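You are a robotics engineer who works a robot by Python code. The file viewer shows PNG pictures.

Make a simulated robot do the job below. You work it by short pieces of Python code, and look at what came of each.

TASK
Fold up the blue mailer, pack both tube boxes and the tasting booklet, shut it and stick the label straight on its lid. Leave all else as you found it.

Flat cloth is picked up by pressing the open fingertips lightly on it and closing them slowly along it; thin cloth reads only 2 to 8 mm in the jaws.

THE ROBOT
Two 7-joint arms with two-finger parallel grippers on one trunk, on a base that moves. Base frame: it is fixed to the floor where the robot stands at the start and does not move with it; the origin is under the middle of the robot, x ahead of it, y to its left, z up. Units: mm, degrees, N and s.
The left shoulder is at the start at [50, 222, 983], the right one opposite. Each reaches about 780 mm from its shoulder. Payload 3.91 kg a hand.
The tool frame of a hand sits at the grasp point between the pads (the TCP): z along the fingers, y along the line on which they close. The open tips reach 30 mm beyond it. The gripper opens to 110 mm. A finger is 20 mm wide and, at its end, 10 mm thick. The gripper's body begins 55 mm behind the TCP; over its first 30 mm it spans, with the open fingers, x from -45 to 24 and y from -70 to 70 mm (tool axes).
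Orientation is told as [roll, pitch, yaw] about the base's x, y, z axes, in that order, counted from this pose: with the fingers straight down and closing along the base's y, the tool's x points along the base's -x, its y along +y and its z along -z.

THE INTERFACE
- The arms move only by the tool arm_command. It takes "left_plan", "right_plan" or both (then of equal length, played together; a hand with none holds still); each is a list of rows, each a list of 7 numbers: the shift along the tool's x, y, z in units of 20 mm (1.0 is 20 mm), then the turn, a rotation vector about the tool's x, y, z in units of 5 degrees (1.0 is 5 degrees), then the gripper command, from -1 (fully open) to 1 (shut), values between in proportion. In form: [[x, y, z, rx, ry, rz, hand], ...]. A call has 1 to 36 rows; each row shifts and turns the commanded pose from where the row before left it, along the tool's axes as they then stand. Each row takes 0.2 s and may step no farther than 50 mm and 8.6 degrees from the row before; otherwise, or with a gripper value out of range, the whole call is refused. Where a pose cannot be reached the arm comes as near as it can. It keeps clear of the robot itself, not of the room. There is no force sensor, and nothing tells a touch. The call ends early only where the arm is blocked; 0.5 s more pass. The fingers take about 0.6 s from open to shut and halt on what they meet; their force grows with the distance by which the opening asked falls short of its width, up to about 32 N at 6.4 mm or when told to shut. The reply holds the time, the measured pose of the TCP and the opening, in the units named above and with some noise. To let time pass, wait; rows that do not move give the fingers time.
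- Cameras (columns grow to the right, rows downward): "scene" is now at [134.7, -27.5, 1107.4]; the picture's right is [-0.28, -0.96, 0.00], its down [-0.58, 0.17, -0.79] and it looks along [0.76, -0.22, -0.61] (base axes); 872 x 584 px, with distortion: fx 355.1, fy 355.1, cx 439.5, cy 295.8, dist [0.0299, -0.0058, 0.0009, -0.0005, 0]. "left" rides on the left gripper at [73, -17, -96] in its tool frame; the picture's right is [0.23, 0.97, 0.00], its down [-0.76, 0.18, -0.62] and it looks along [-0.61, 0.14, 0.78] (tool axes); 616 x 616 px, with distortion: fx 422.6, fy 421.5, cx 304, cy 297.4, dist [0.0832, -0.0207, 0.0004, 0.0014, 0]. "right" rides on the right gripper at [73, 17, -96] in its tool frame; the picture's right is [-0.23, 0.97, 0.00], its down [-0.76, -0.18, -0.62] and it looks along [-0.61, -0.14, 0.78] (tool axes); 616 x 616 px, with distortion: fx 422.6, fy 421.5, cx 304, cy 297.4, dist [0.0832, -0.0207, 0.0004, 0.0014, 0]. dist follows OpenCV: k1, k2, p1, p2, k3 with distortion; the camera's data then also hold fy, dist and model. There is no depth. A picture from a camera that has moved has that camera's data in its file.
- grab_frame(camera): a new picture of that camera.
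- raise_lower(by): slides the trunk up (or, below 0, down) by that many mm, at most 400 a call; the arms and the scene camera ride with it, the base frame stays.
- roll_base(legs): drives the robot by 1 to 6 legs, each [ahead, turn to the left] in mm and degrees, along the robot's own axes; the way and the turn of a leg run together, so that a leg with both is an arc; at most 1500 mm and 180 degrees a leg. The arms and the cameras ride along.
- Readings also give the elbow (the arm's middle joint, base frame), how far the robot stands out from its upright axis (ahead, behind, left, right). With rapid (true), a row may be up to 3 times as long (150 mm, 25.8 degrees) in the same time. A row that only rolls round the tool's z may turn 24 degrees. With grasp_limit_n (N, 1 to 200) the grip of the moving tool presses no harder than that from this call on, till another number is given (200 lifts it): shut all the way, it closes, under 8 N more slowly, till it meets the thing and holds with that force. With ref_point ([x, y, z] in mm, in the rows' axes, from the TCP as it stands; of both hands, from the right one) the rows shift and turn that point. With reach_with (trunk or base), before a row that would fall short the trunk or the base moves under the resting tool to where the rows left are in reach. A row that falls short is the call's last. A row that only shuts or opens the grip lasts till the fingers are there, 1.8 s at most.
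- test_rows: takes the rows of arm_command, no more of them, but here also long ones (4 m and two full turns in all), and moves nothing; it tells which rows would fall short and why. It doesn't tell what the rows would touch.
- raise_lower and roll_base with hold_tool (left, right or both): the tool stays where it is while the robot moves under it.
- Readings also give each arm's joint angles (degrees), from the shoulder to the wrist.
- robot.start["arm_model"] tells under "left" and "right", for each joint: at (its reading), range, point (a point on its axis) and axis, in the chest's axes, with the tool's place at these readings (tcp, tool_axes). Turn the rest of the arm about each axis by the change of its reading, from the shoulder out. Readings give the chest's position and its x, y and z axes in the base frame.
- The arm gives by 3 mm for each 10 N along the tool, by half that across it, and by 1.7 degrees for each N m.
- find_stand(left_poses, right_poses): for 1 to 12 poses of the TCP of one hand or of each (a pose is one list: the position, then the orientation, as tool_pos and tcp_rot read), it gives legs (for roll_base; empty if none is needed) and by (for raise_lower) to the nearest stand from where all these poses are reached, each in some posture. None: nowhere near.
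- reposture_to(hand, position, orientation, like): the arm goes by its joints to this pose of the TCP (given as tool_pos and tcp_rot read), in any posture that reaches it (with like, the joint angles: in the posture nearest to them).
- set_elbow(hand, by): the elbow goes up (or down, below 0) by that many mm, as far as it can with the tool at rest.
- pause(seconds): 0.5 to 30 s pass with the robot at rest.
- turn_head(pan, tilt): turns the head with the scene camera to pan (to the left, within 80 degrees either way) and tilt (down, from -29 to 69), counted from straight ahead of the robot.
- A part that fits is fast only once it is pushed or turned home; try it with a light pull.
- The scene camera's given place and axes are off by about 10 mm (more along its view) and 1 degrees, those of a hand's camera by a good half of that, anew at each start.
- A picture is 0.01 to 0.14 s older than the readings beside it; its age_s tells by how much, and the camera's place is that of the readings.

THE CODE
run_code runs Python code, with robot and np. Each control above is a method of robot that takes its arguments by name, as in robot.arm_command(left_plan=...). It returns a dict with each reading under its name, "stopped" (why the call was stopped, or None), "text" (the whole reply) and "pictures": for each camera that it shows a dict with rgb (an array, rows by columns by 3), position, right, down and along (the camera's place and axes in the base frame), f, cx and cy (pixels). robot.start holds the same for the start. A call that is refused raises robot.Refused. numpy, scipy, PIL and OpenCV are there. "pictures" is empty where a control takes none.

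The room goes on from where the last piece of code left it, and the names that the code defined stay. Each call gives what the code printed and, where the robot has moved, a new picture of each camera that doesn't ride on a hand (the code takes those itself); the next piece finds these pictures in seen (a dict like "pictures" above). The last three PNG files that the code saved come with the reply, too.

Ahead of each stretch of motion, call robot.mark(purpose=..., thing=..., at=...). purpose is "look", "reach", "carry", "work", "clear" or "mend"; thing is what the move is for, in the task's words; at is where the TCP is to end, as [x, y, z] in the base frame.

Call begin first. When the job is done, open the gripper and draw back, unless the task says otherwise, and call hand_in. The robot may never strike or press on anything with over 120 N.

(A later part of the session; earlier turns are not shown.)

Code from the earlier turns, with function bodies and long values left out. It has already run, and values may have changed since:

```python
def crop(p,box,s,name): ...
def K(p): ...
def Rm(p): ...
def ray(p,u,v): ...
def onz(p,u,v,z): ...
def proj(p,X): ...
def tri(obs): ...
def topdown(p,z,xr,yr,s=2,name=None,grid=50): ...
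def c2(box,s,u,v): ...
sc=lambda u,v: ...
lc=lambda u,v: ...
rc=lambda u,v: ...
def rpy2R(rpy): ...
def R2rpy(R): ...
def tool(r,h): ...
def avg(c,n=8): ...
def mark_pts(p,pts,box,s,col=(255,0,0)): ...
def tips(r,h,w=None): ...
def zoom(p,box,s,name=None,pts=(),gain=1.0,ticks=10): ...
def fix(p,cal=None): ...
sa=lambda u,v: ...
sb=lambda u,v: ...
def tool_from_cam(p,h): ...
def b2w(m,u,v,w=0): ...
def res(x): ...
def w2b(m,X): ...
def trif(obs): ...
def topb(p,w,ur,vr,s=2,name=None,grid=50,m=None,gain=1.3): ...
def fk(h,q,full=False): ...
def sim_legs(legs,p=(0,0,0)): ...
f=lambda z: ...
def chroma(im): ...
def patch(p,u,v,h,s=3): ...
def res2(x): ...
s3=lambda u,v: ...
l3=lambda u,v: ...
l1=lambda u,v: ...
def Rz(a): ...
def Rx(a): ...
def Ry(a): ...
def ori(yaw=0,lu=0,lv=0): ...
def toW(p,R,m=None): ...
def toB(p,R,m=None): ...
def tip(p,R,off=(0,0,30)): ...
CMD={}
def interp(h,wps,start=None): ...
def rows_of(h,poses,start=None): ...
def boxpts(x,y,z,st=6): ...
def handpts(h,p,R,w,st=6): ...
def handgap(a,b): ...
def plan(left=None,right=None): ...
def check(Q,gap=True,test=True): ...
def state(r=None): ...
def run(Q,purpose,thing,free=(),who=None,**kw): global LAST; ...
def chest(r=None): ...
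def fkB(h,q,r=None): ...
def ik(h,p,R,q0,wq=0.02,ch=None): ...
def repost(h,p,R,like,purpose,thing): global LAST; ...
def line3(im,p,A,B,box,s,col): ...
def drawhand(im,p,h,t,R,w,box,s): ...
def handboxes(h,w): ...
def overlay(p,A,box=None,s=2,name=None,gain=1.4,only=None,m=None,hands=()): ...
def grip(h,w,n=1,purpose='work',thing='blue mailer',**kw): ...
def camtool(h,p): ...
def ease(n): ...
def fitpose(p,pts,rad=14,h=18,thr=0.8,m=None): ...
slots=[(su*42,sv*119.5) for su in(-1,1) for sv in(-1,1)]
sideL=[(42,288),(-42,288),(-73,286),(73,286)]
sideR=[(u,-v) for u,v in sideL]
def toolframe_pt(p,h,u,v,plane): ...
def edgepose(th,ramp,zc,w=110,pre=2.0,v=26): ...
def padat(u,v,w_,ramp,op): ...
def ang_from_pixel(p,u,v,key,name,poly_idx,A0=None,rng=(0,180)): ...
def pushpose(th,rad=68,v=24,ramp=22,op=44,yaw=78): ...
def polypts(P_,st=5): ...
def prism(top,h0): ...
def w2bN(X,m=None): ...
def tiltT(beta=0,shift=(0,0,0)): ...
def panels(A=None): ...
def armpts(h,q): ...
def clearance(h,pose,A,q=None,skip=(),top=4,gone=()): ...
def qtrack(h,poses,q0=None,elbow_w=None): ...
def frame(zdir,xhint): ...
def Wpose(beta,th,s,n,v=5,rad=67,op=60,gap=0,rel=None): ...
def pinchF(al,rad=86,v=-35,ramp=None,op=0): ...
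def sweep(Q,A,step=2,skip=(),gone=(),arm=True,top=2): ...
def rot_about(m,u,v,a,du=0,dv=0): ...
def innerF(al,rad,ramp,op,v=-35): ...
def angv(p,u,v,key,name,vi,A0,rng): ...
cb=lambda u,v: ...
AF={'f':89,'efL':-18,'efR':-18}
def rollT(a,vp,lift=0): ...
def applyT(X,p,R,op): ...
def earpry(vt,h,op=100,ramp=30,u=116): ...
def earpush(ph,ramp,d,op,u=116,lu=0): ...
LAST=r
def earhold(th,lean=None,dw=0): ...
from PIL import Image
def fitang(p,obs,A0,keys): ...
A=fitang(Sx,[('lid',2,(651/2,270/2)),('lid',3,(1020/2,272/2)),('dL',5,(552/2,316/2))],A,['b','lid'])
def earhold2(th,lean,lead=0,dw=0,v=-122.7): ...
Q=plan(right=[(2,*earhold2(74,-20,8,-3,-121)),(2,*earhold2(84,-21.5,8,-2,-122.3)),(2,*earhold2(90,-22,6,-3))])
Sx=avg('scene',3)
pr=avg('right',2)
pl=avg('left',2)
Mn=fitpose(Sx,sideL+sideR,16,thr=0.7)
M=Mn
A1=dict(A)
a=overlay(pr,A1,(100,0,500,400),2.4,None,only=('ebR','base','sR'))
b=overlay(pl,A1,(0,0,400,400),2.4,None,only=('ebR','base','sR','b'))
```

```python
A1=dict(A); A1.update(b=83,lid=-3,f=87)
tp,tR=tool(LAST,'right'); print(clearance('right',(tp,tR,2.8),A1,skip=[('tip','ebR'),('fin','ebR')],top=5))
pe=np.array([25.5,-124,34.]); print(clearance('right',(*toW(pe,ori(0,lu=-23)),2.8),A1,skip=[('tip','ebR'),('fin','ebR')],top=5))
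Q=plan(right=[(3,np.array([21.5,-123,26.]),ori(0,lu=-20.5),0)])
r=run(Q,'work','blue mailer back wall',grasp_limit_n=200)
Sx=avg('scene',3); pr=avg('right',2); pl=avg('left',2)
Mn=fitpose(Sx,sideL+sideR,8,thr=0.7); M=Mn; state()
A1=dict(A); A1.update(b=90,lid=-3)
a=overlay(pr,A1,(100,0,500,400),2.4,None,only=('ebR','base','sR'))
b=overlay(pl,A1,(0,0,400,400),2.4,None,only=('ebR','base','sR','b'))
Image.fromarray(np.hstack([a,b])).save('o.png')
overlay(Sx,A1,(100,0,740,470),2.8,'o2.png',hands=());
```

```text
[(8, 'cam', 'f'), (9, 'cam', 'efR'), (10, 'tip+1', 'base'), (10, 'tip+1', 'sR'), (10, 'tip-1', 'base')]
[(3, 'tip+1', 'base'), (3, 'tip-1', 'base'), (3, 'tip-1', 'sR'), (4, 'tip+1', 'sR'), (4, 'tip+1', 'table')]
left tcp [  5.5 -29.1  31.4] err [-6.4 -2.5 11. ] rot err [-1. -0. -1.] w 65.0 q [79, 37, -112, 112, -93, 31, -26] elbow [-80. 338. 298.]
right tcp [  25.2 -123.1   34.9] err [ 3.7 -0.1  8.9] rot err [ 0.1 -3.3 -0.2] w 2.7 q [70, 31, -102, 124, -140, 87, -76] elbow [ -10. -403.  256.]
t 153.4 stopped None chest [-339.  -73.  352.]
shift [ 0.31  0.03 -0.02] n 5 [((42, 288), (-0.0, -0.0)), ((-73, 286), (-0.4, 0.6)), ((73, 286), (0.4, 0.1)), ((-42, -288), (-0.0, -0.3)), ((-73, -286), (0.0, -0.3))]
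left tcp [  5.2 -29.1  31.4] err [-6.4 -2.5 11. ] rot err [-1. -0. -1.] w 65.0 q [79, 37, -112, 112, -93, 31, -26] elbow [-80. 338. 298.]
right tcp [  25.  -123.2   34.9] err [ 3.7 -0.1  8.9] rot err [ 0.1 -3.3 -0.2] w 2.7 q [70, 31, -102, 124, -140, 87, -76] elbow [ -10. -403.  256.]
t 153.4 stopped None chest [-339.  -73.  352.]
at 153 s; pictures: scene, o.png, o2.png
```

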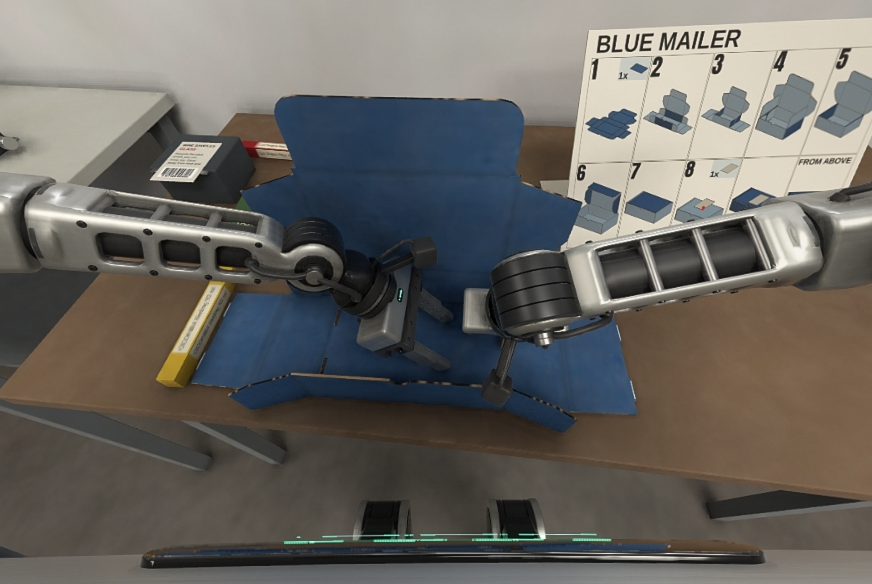

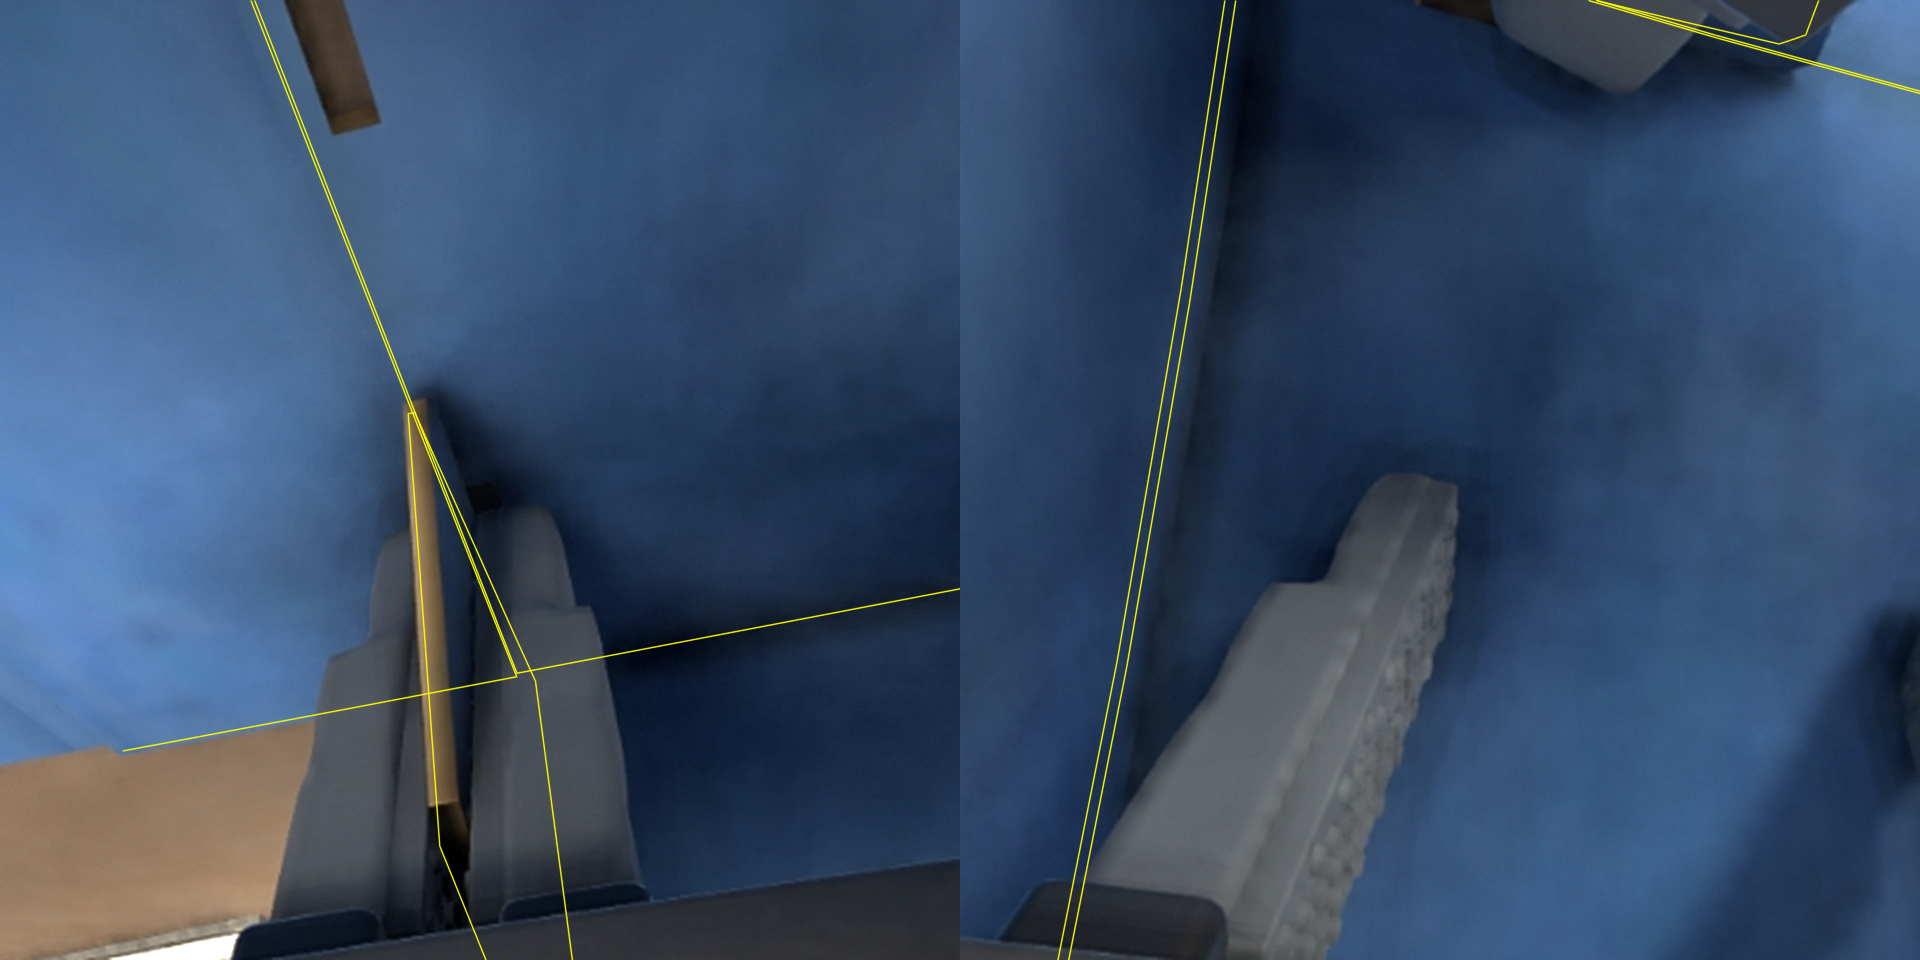

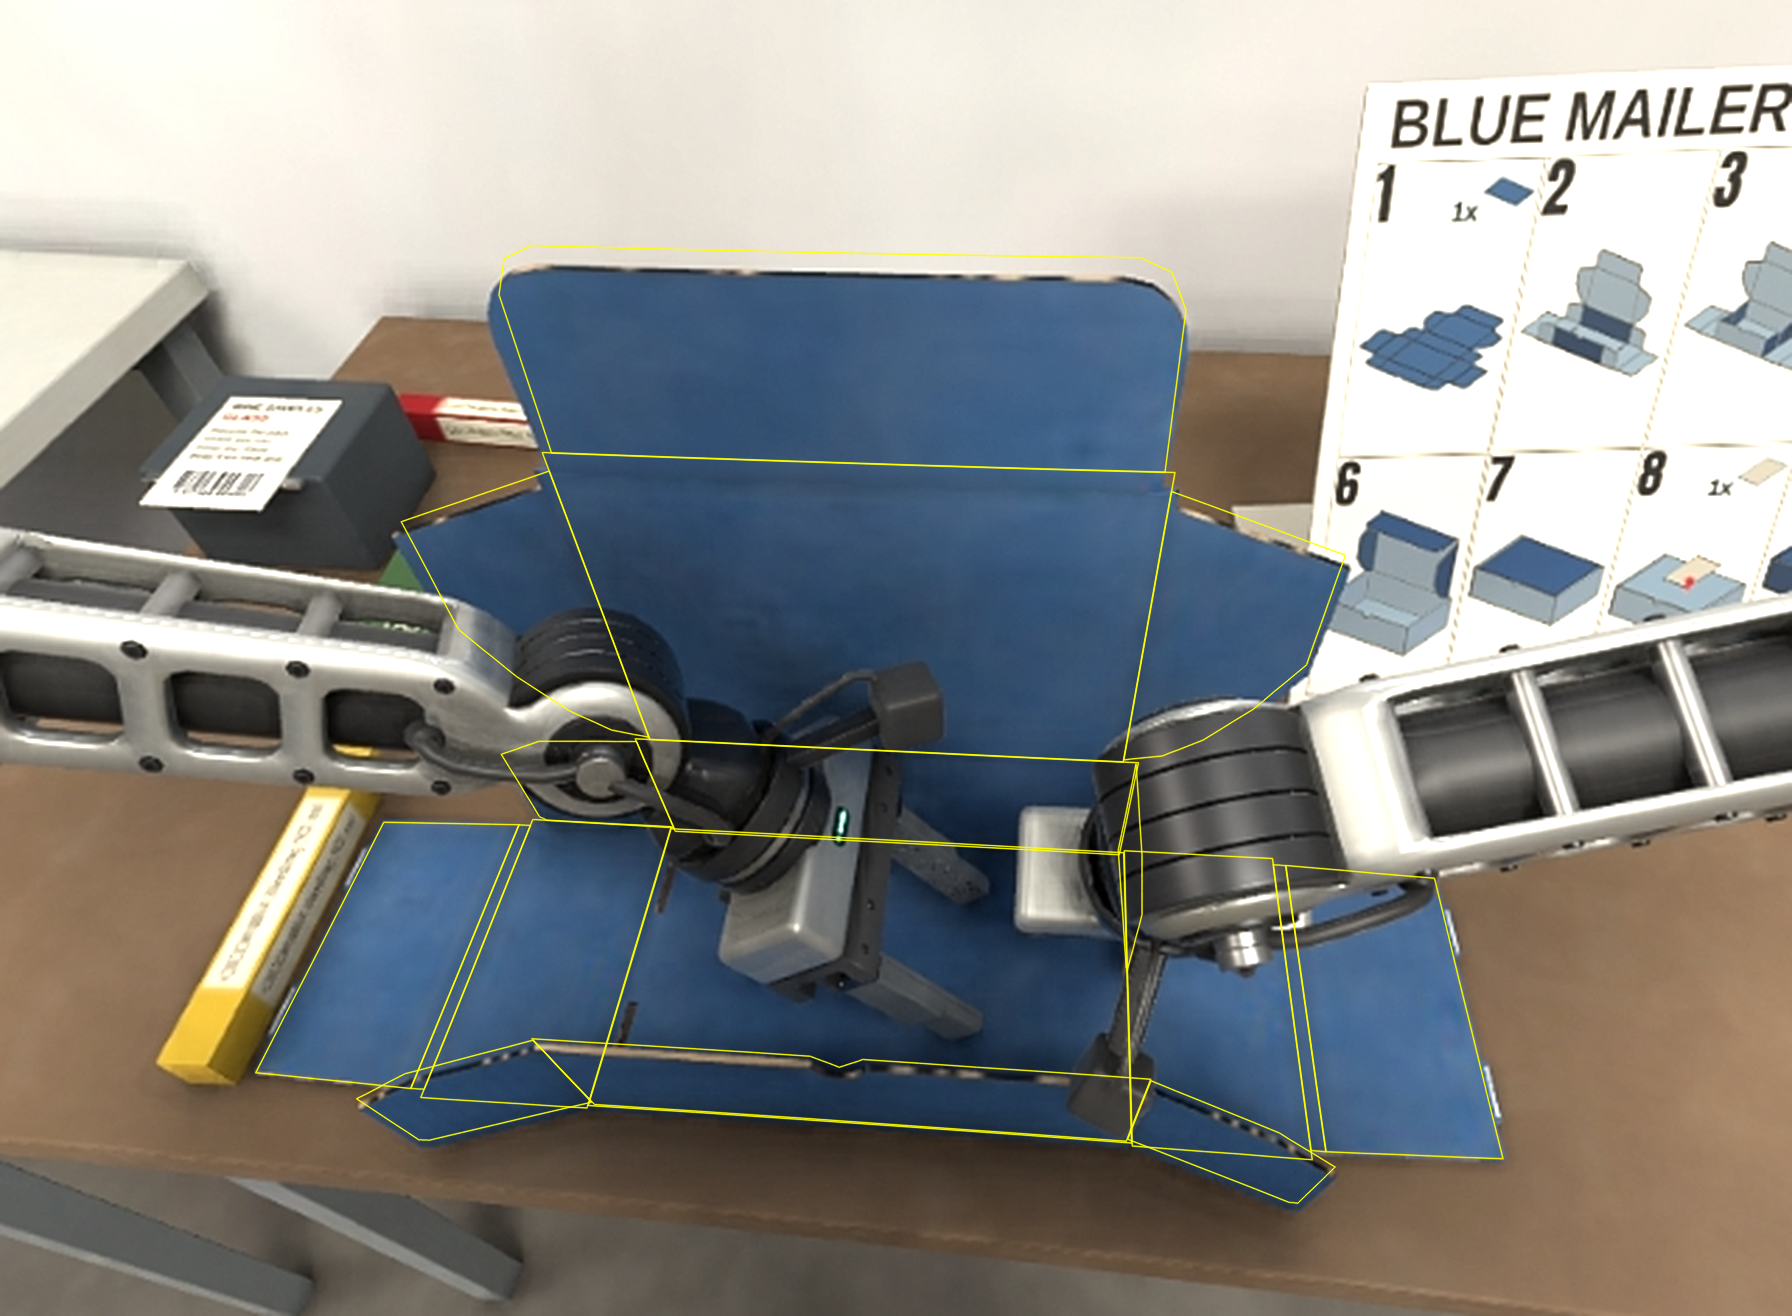

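```python
RE=ori(90,lv=45)
def epose(c,vmin,op,wc=42,R=None):
    R=RE if R is None else R
    return np.array([c,vmin,wc])-R@[9,0,29],R,op
def ebL(phi,r,op=66):
    s,c=np.sin(np.radians(phi)),np.cos(np.radians(phi))
    u=78.7-r*s+0.9*c; v=122.7+r*c+0.9*s
    return epose(u-op/2-(0 if phi<=90 else min(9,(phi-90)*0.6)),v,op)
A=dict(AF); A.update(f=88,b=91,lid=0,ebR=89)
pR0=np.array([24.3,-123.2,25.])
Q=plan(left=[(2,np.array([6,-15,46.]),ori(90,lv=39),66),(6,*epose(12,175,66)),(2,*epose(28,206,66)),(2,*epose(52,203,66)),(2,*ebL(-3,65)),(2,*ebL(15,64)),(2,*ebL(35,60)),(2,*ebL(57,57)),(2,*ebL(80,57)),(2,*ebL(100,57))],
       right=[(2,pR0,ori(0,lu=-24.5),0)])
check(Q)
phis=np.interp(range(len(Q['left'])),[13,15,17,19,21,23],[0,15,35,57,80,100])
sweep({'left':Q['left'][1:]},lambda i:{**A,'ebL':phis[i+1]},step=1)
```

```text
left 24 max step 46.7 mm 1.3 deg
right 24 max step 1.6 mm 2.0 deg
hand gap ((34, 'cam', 'body'), 0) end ((185, 'tip-1', 'rail'), 23)
every row is in reach
left [(1, 'tip-1', 'ebL', 19), (10, 'fin-1', 'ebL', 12), (15, 'body', 'lid', 0), (16, 'rail', 'b', 0), (16, 'rail', 'lid', 0), (17, 'body', 'dL', 4), (17, 'fin+1', 'efL', 22), (17, 'tip+1', 'base', 0)] q_end [  72.   71. -102.  113.  -59.   44.  -78.]
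at 153 s; pictures: scene
```

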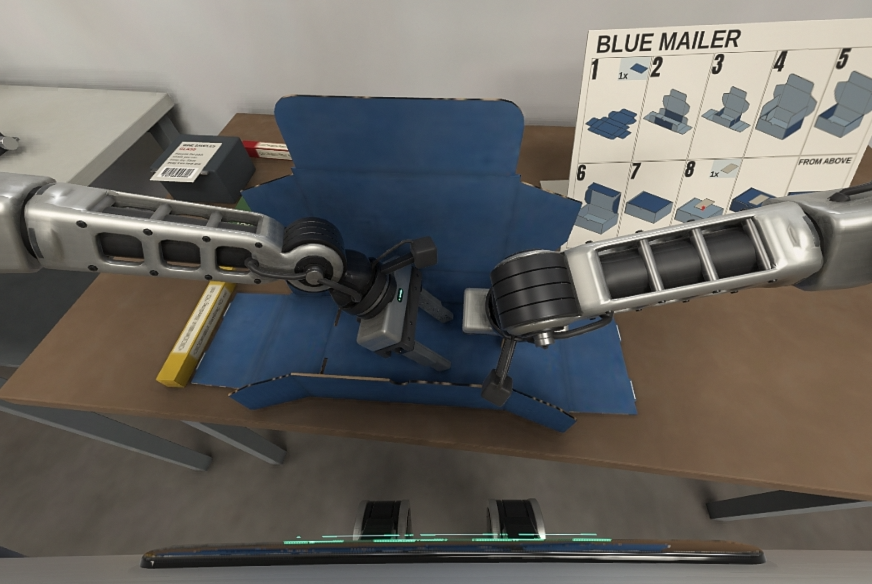

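```python
Q1={h:q[:14] for h,q in Q.items()}
r=run(Q1,'reach','blue mailer left back ear',who='left')
Sx=avg('scene',3); pr=avg('right',2); pl=avg('left',2)
Mn=fitpose(Sx,slots+sideL+sideR,8,thr=0.75)
a=overlay(pr,A,(0,0,616,616),1.5,None,m=Mn)
b=overlay(pl,A,(0,0,616,616),1.5,None,m=Mn)
Image.fromarray(np.hstack([b,a])).save('o.png')
overlay(Sx,A,(100,0,740,470),2.8,'o2.png',m=Mn);
```

```text
left tcp [ 49.1 215.4  56.8] err [-0.9  1.   0.7] rot err [ 0.2 -0.1  0.1] w 66.1 q [73, 67, -98, 91, -47, 58, -93] elbow [-203.  428.  307.]
right tcp [  24.4 -122.4   34.9] err [0.1 0.8 9.9] rot err [ 0.2  0.7 -0.2] w 2.5 q [70, 30, -102, 124, -140, 87, -75] elbow [  -9. -404.  258.]
t 157.4 stopped None chest [-338.  -74.  352.]
shift [-0.03 -0.62 -0.01] n 5 [((42.0, 119.5), (-2.7, -0.4)), ((-73.0, 286.0), (-0.6, 1.1)), ((73.0, 286.0), (2.0, -5.9)), ((-42.0, -288.0), (0.4, 0.3)), ((-73.0, -286.0), (0.3, 0.3))]
at 157 s; pictures: scene, o.png, o2.png
```

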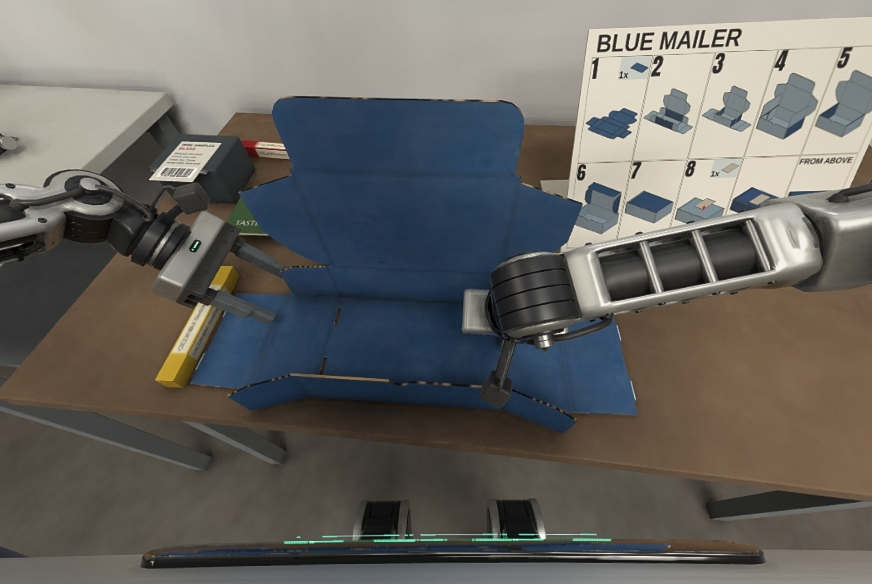

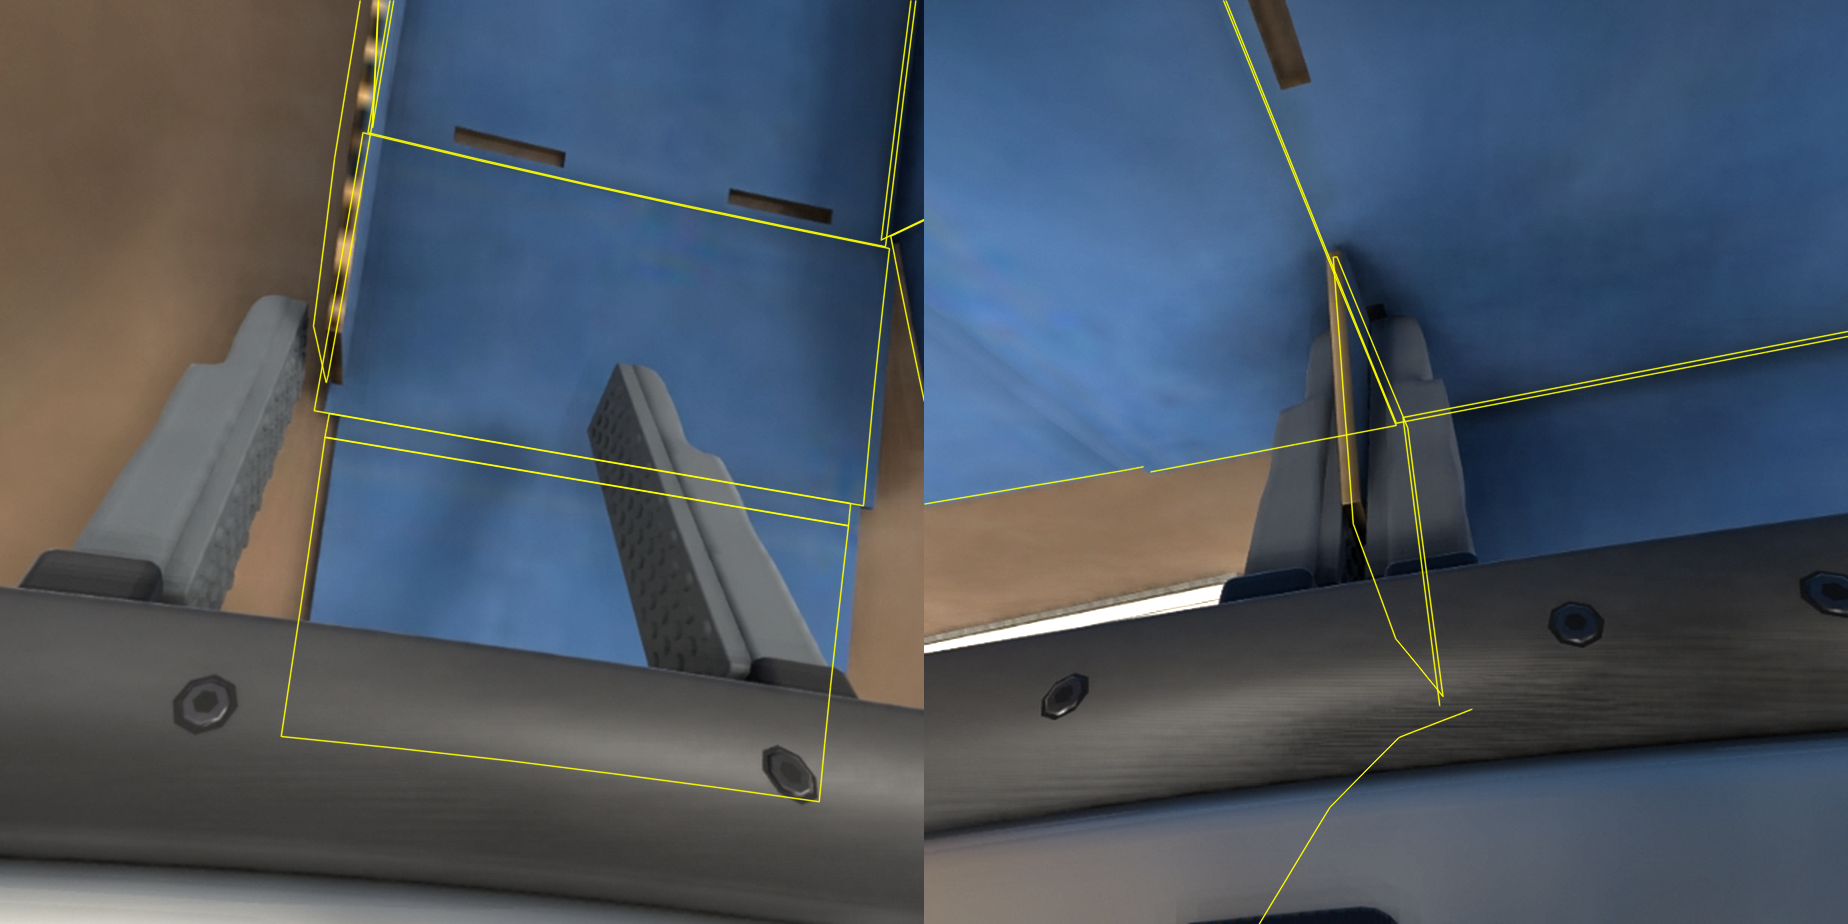

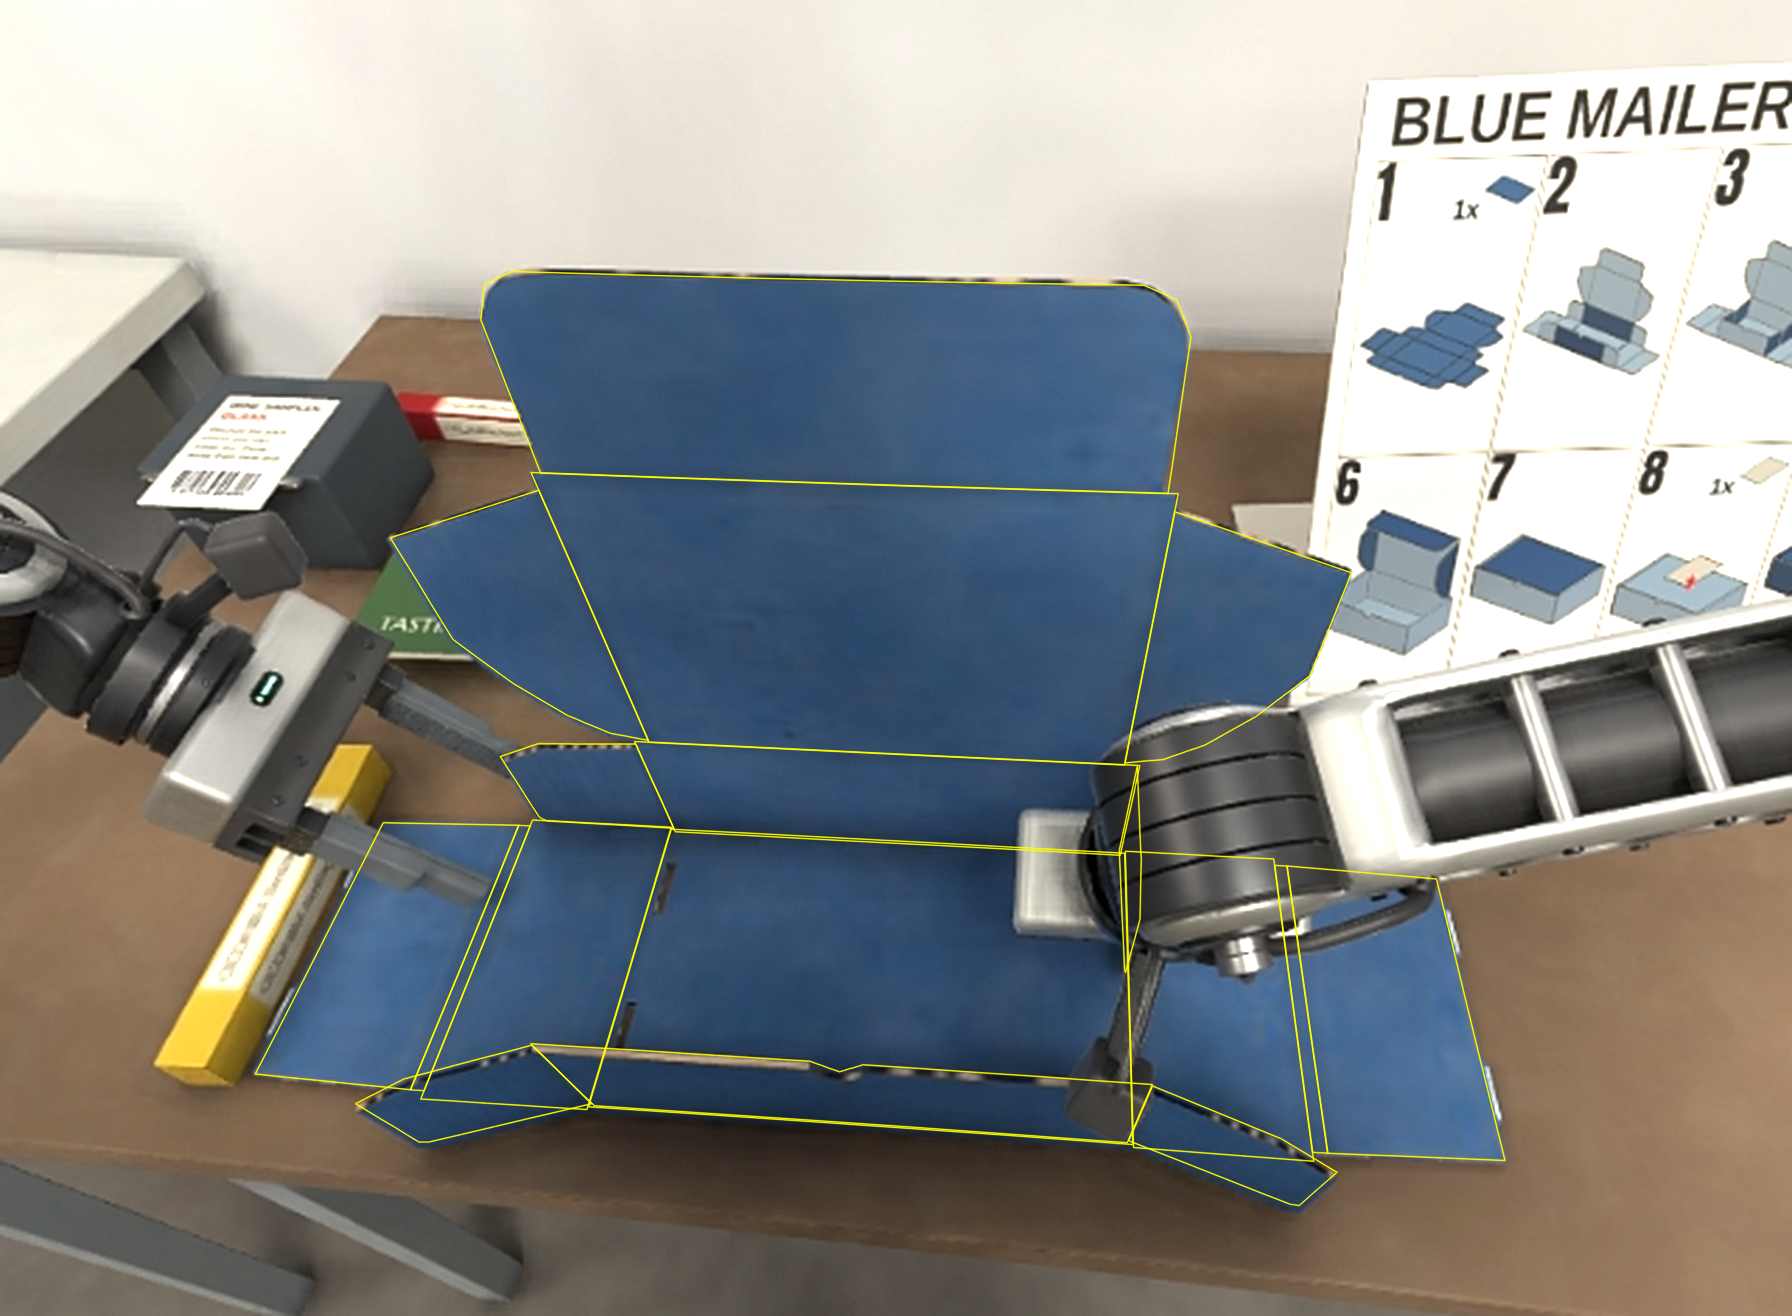

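```python
Q2={'left':Q['left'][14:]}
r=run(Q2,'work','blue mailer left back ear')
def look(A,m=None,hands=('left','right'),box=(100,0,740,470),s=2.8,only=None):
    global Sx,pl,pr
    Sx=avg('scene',3); pr=avg('right',2); pl=avg('left',2)
    a=overlay(pr,A,(0,0,616,616),1.5,None,m=m,only=only); b=overlay(pl,A,(0,0,616,616),1.5,None,m=m,only=only)
    Image.fromarray(np.hstack([b,a])).save('o.png')
    overlay(Sx,A,box,s,'o2.png',m=m,only=only)
A['ebL']=100
look(A)
```

```text
left tcp [-15.9 144.1  55.4] err [ 0.7  3.5 -0.7] rot err [ 0.7 -0.1  1.1] w 66.1 q [71, 72, -101, 114, -60, 44, -77] elbow [-225.  435.  310.]
right tcp [  23.8 -123.8   34.5] err [-0.5 -0.6  9.5] rot err [ 0.3 -0.  -0.6] w 1.9 q [70, 31, -103, 124, -141, 88, -75] elbow [ -10. -402.  258.]
t 159.9 stopped None chest [-338.  -74.  352.]
at 160 s; pictures: scene, o.png, o2.png
```

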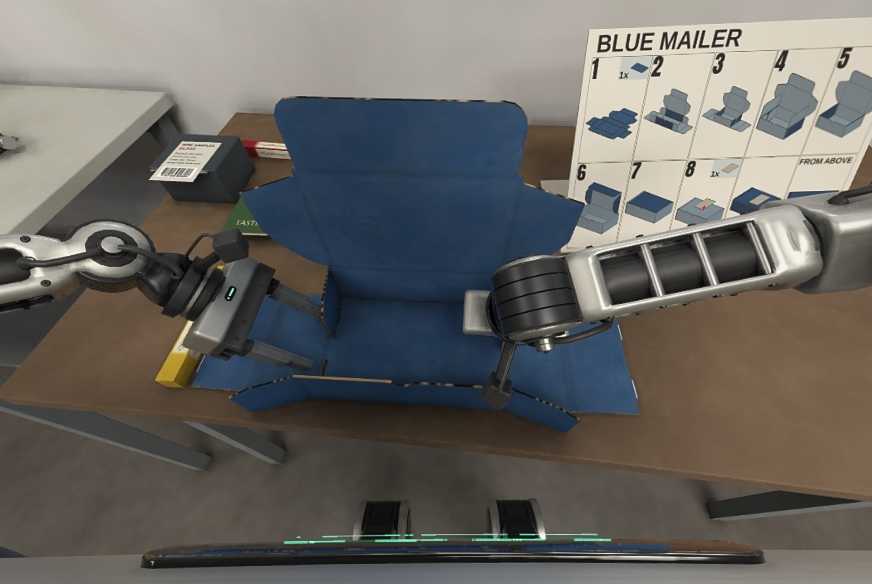

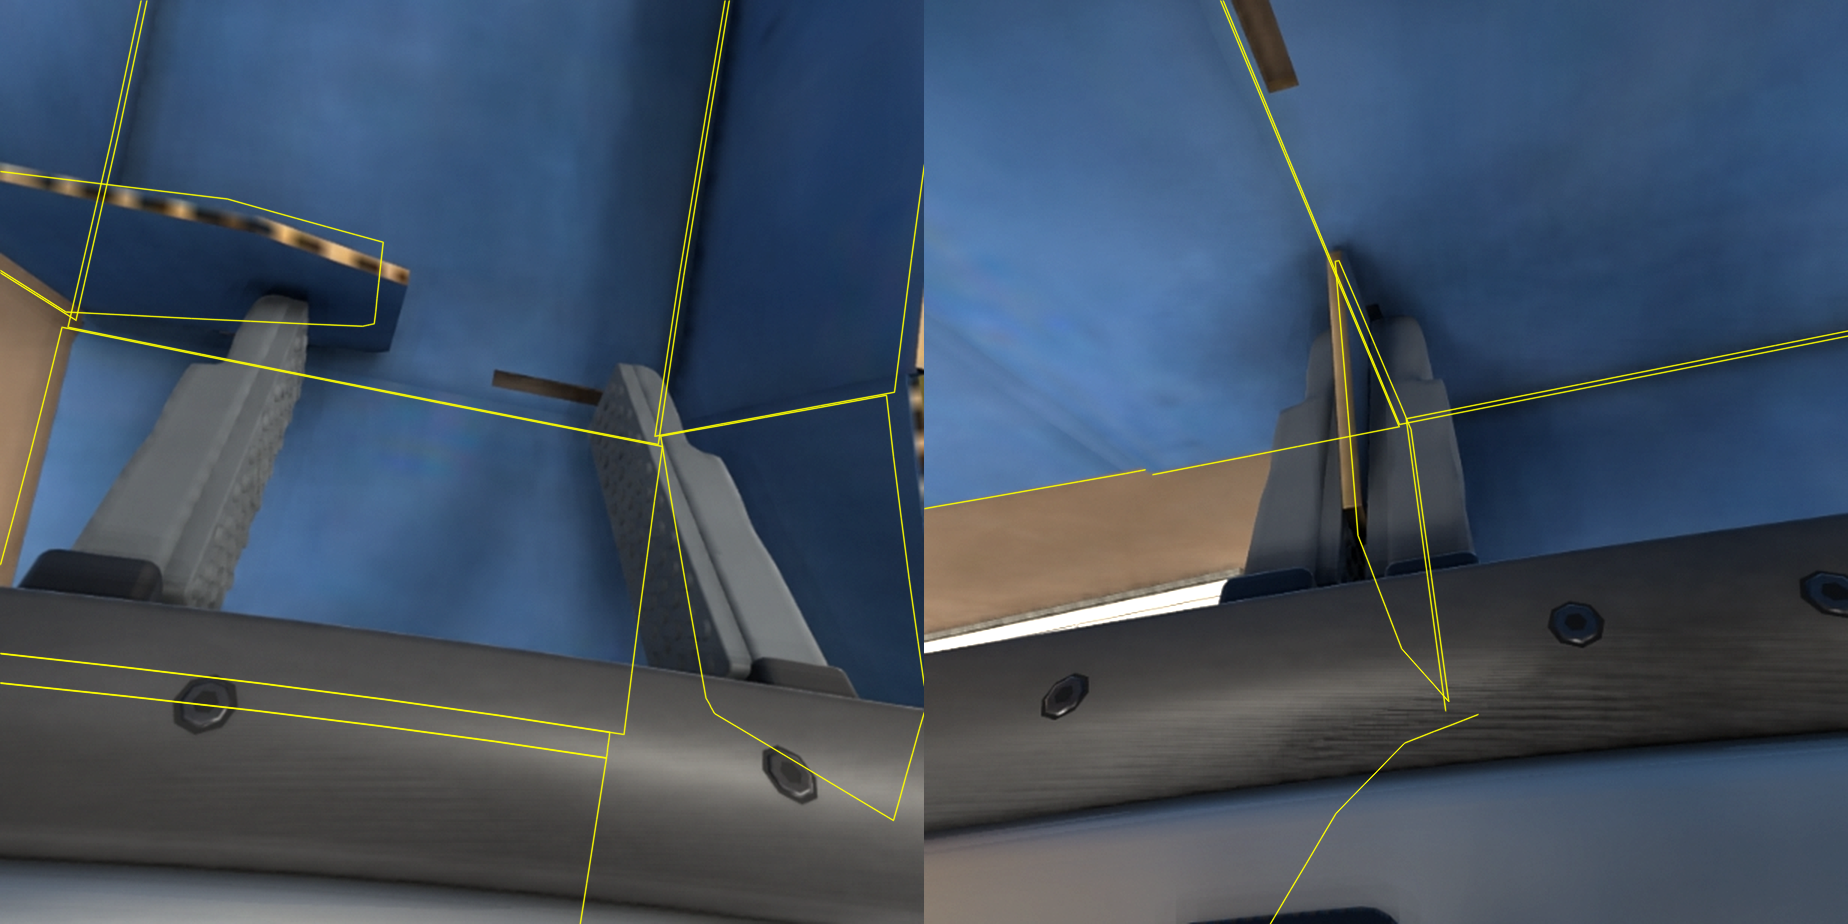

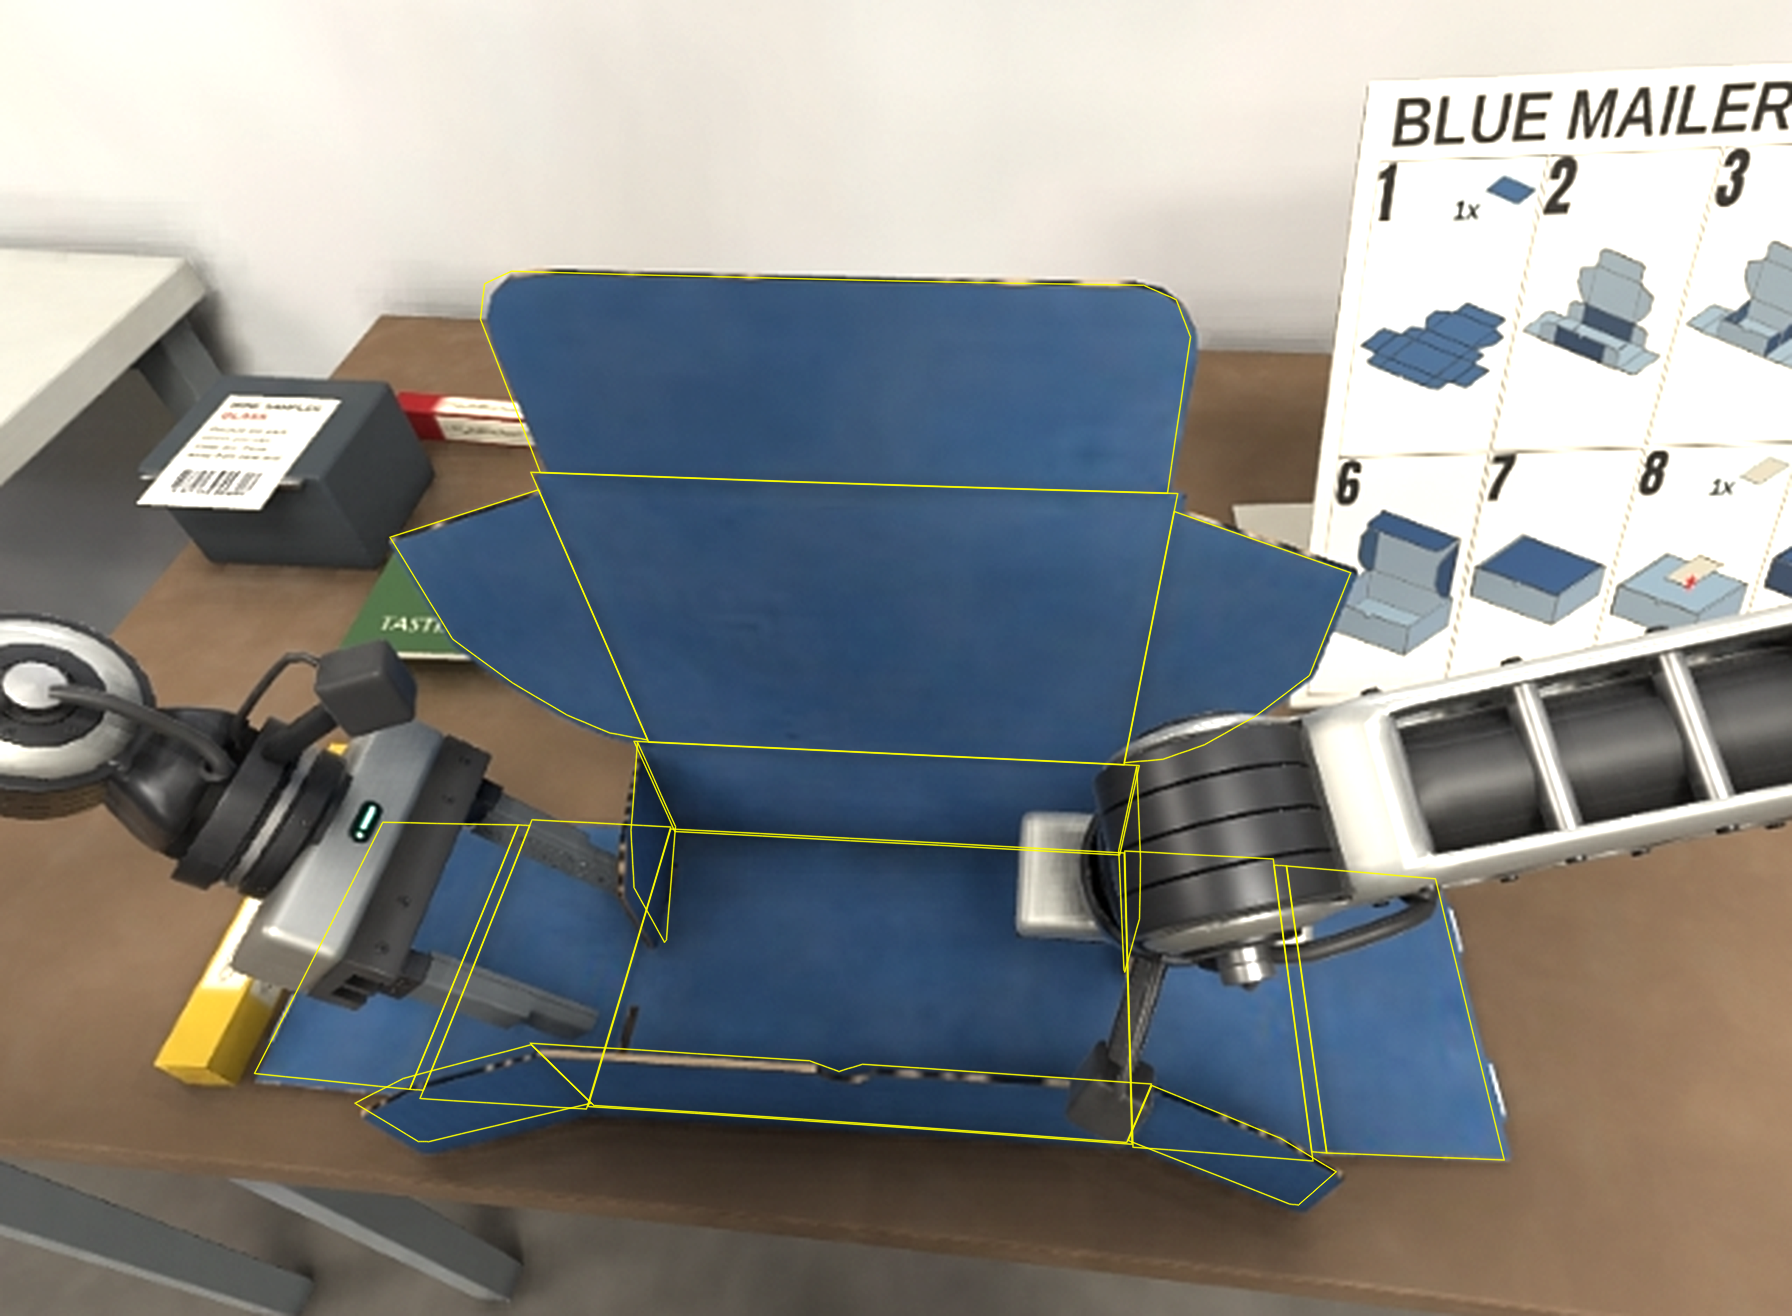

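```python
def efL(phi,r,op):
    s,c=np.sin(np.radians(phi)),np.cos(np.radians(phi))
    return epose(-80.2+r*s-0.9*c+op/2,122.7+r*c+0.9*s,op)
Q=plan(left=[(4,*epose(-18,188,80)),(2,*epose(-36,206,100)),(2,*epose(-56,203,110)),(2,*epose(-52,184,110))])
check(Q); A['ebL']=60
sweep({'left':Q['left'][3:]},A,step=1)
r=run(Q,'reach','blue mailer left front ear')
Sx=avg('scene',3)
M=fitpose(Sx,slots+sideL+sideR,8,thr=0.75)
look(A)
```

```text
left 10 max step 24.7 mm 0.0 deg
hand gap ((194, 'tip-1', 'rail'), 0) end ((254, 'tip-1', 'rail'), 9)
every row is in reach
left [(5, 'tip+1', 'efL', 6), (9, 'fin+1', 'efL', 6), (24, 'tip-1', 'ebL', 6), (28, 'tip+1', 'iL', 1), (28, 'tip+1', 'mL', 0), (28, 'tip+1', 'sL', 0), (28, 'tip-1', 'iL', 1), (28, 'tip-1', 'mL', 0)] q_end [  69.   83. -100.  113.  -53.   51.  -92.]
left tcp [-52.2 212.1  54.6] err [-0.2  1.2 -1.5] rot err [ 0.1  0.1 -0.2] w 109.6 q [66, 83, -98, 112, -53, 52, -92] elbow [-279.  447.  327.]
right tcp [  24.  -123.8   34.5] err [-0.3 -0.6  9.5] rot err [ 0.1  0.1 -0.6] w 1.9 q [70, 30, -103, 124, -141, 88, -74] elbow [  -7. -405.  258.]
t 162.3 stopped None chest [-338.  -74.  352.]
shift [-0.01 -2.92  0.29] n 3 [((-73, 286), (0.0, -0.7)), ((-42, -288), (0.1, 0.3)), ((-73, -286), (-0.1, 0.3))]
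at 162 s; pictures: scene, o.png, o2.png
```

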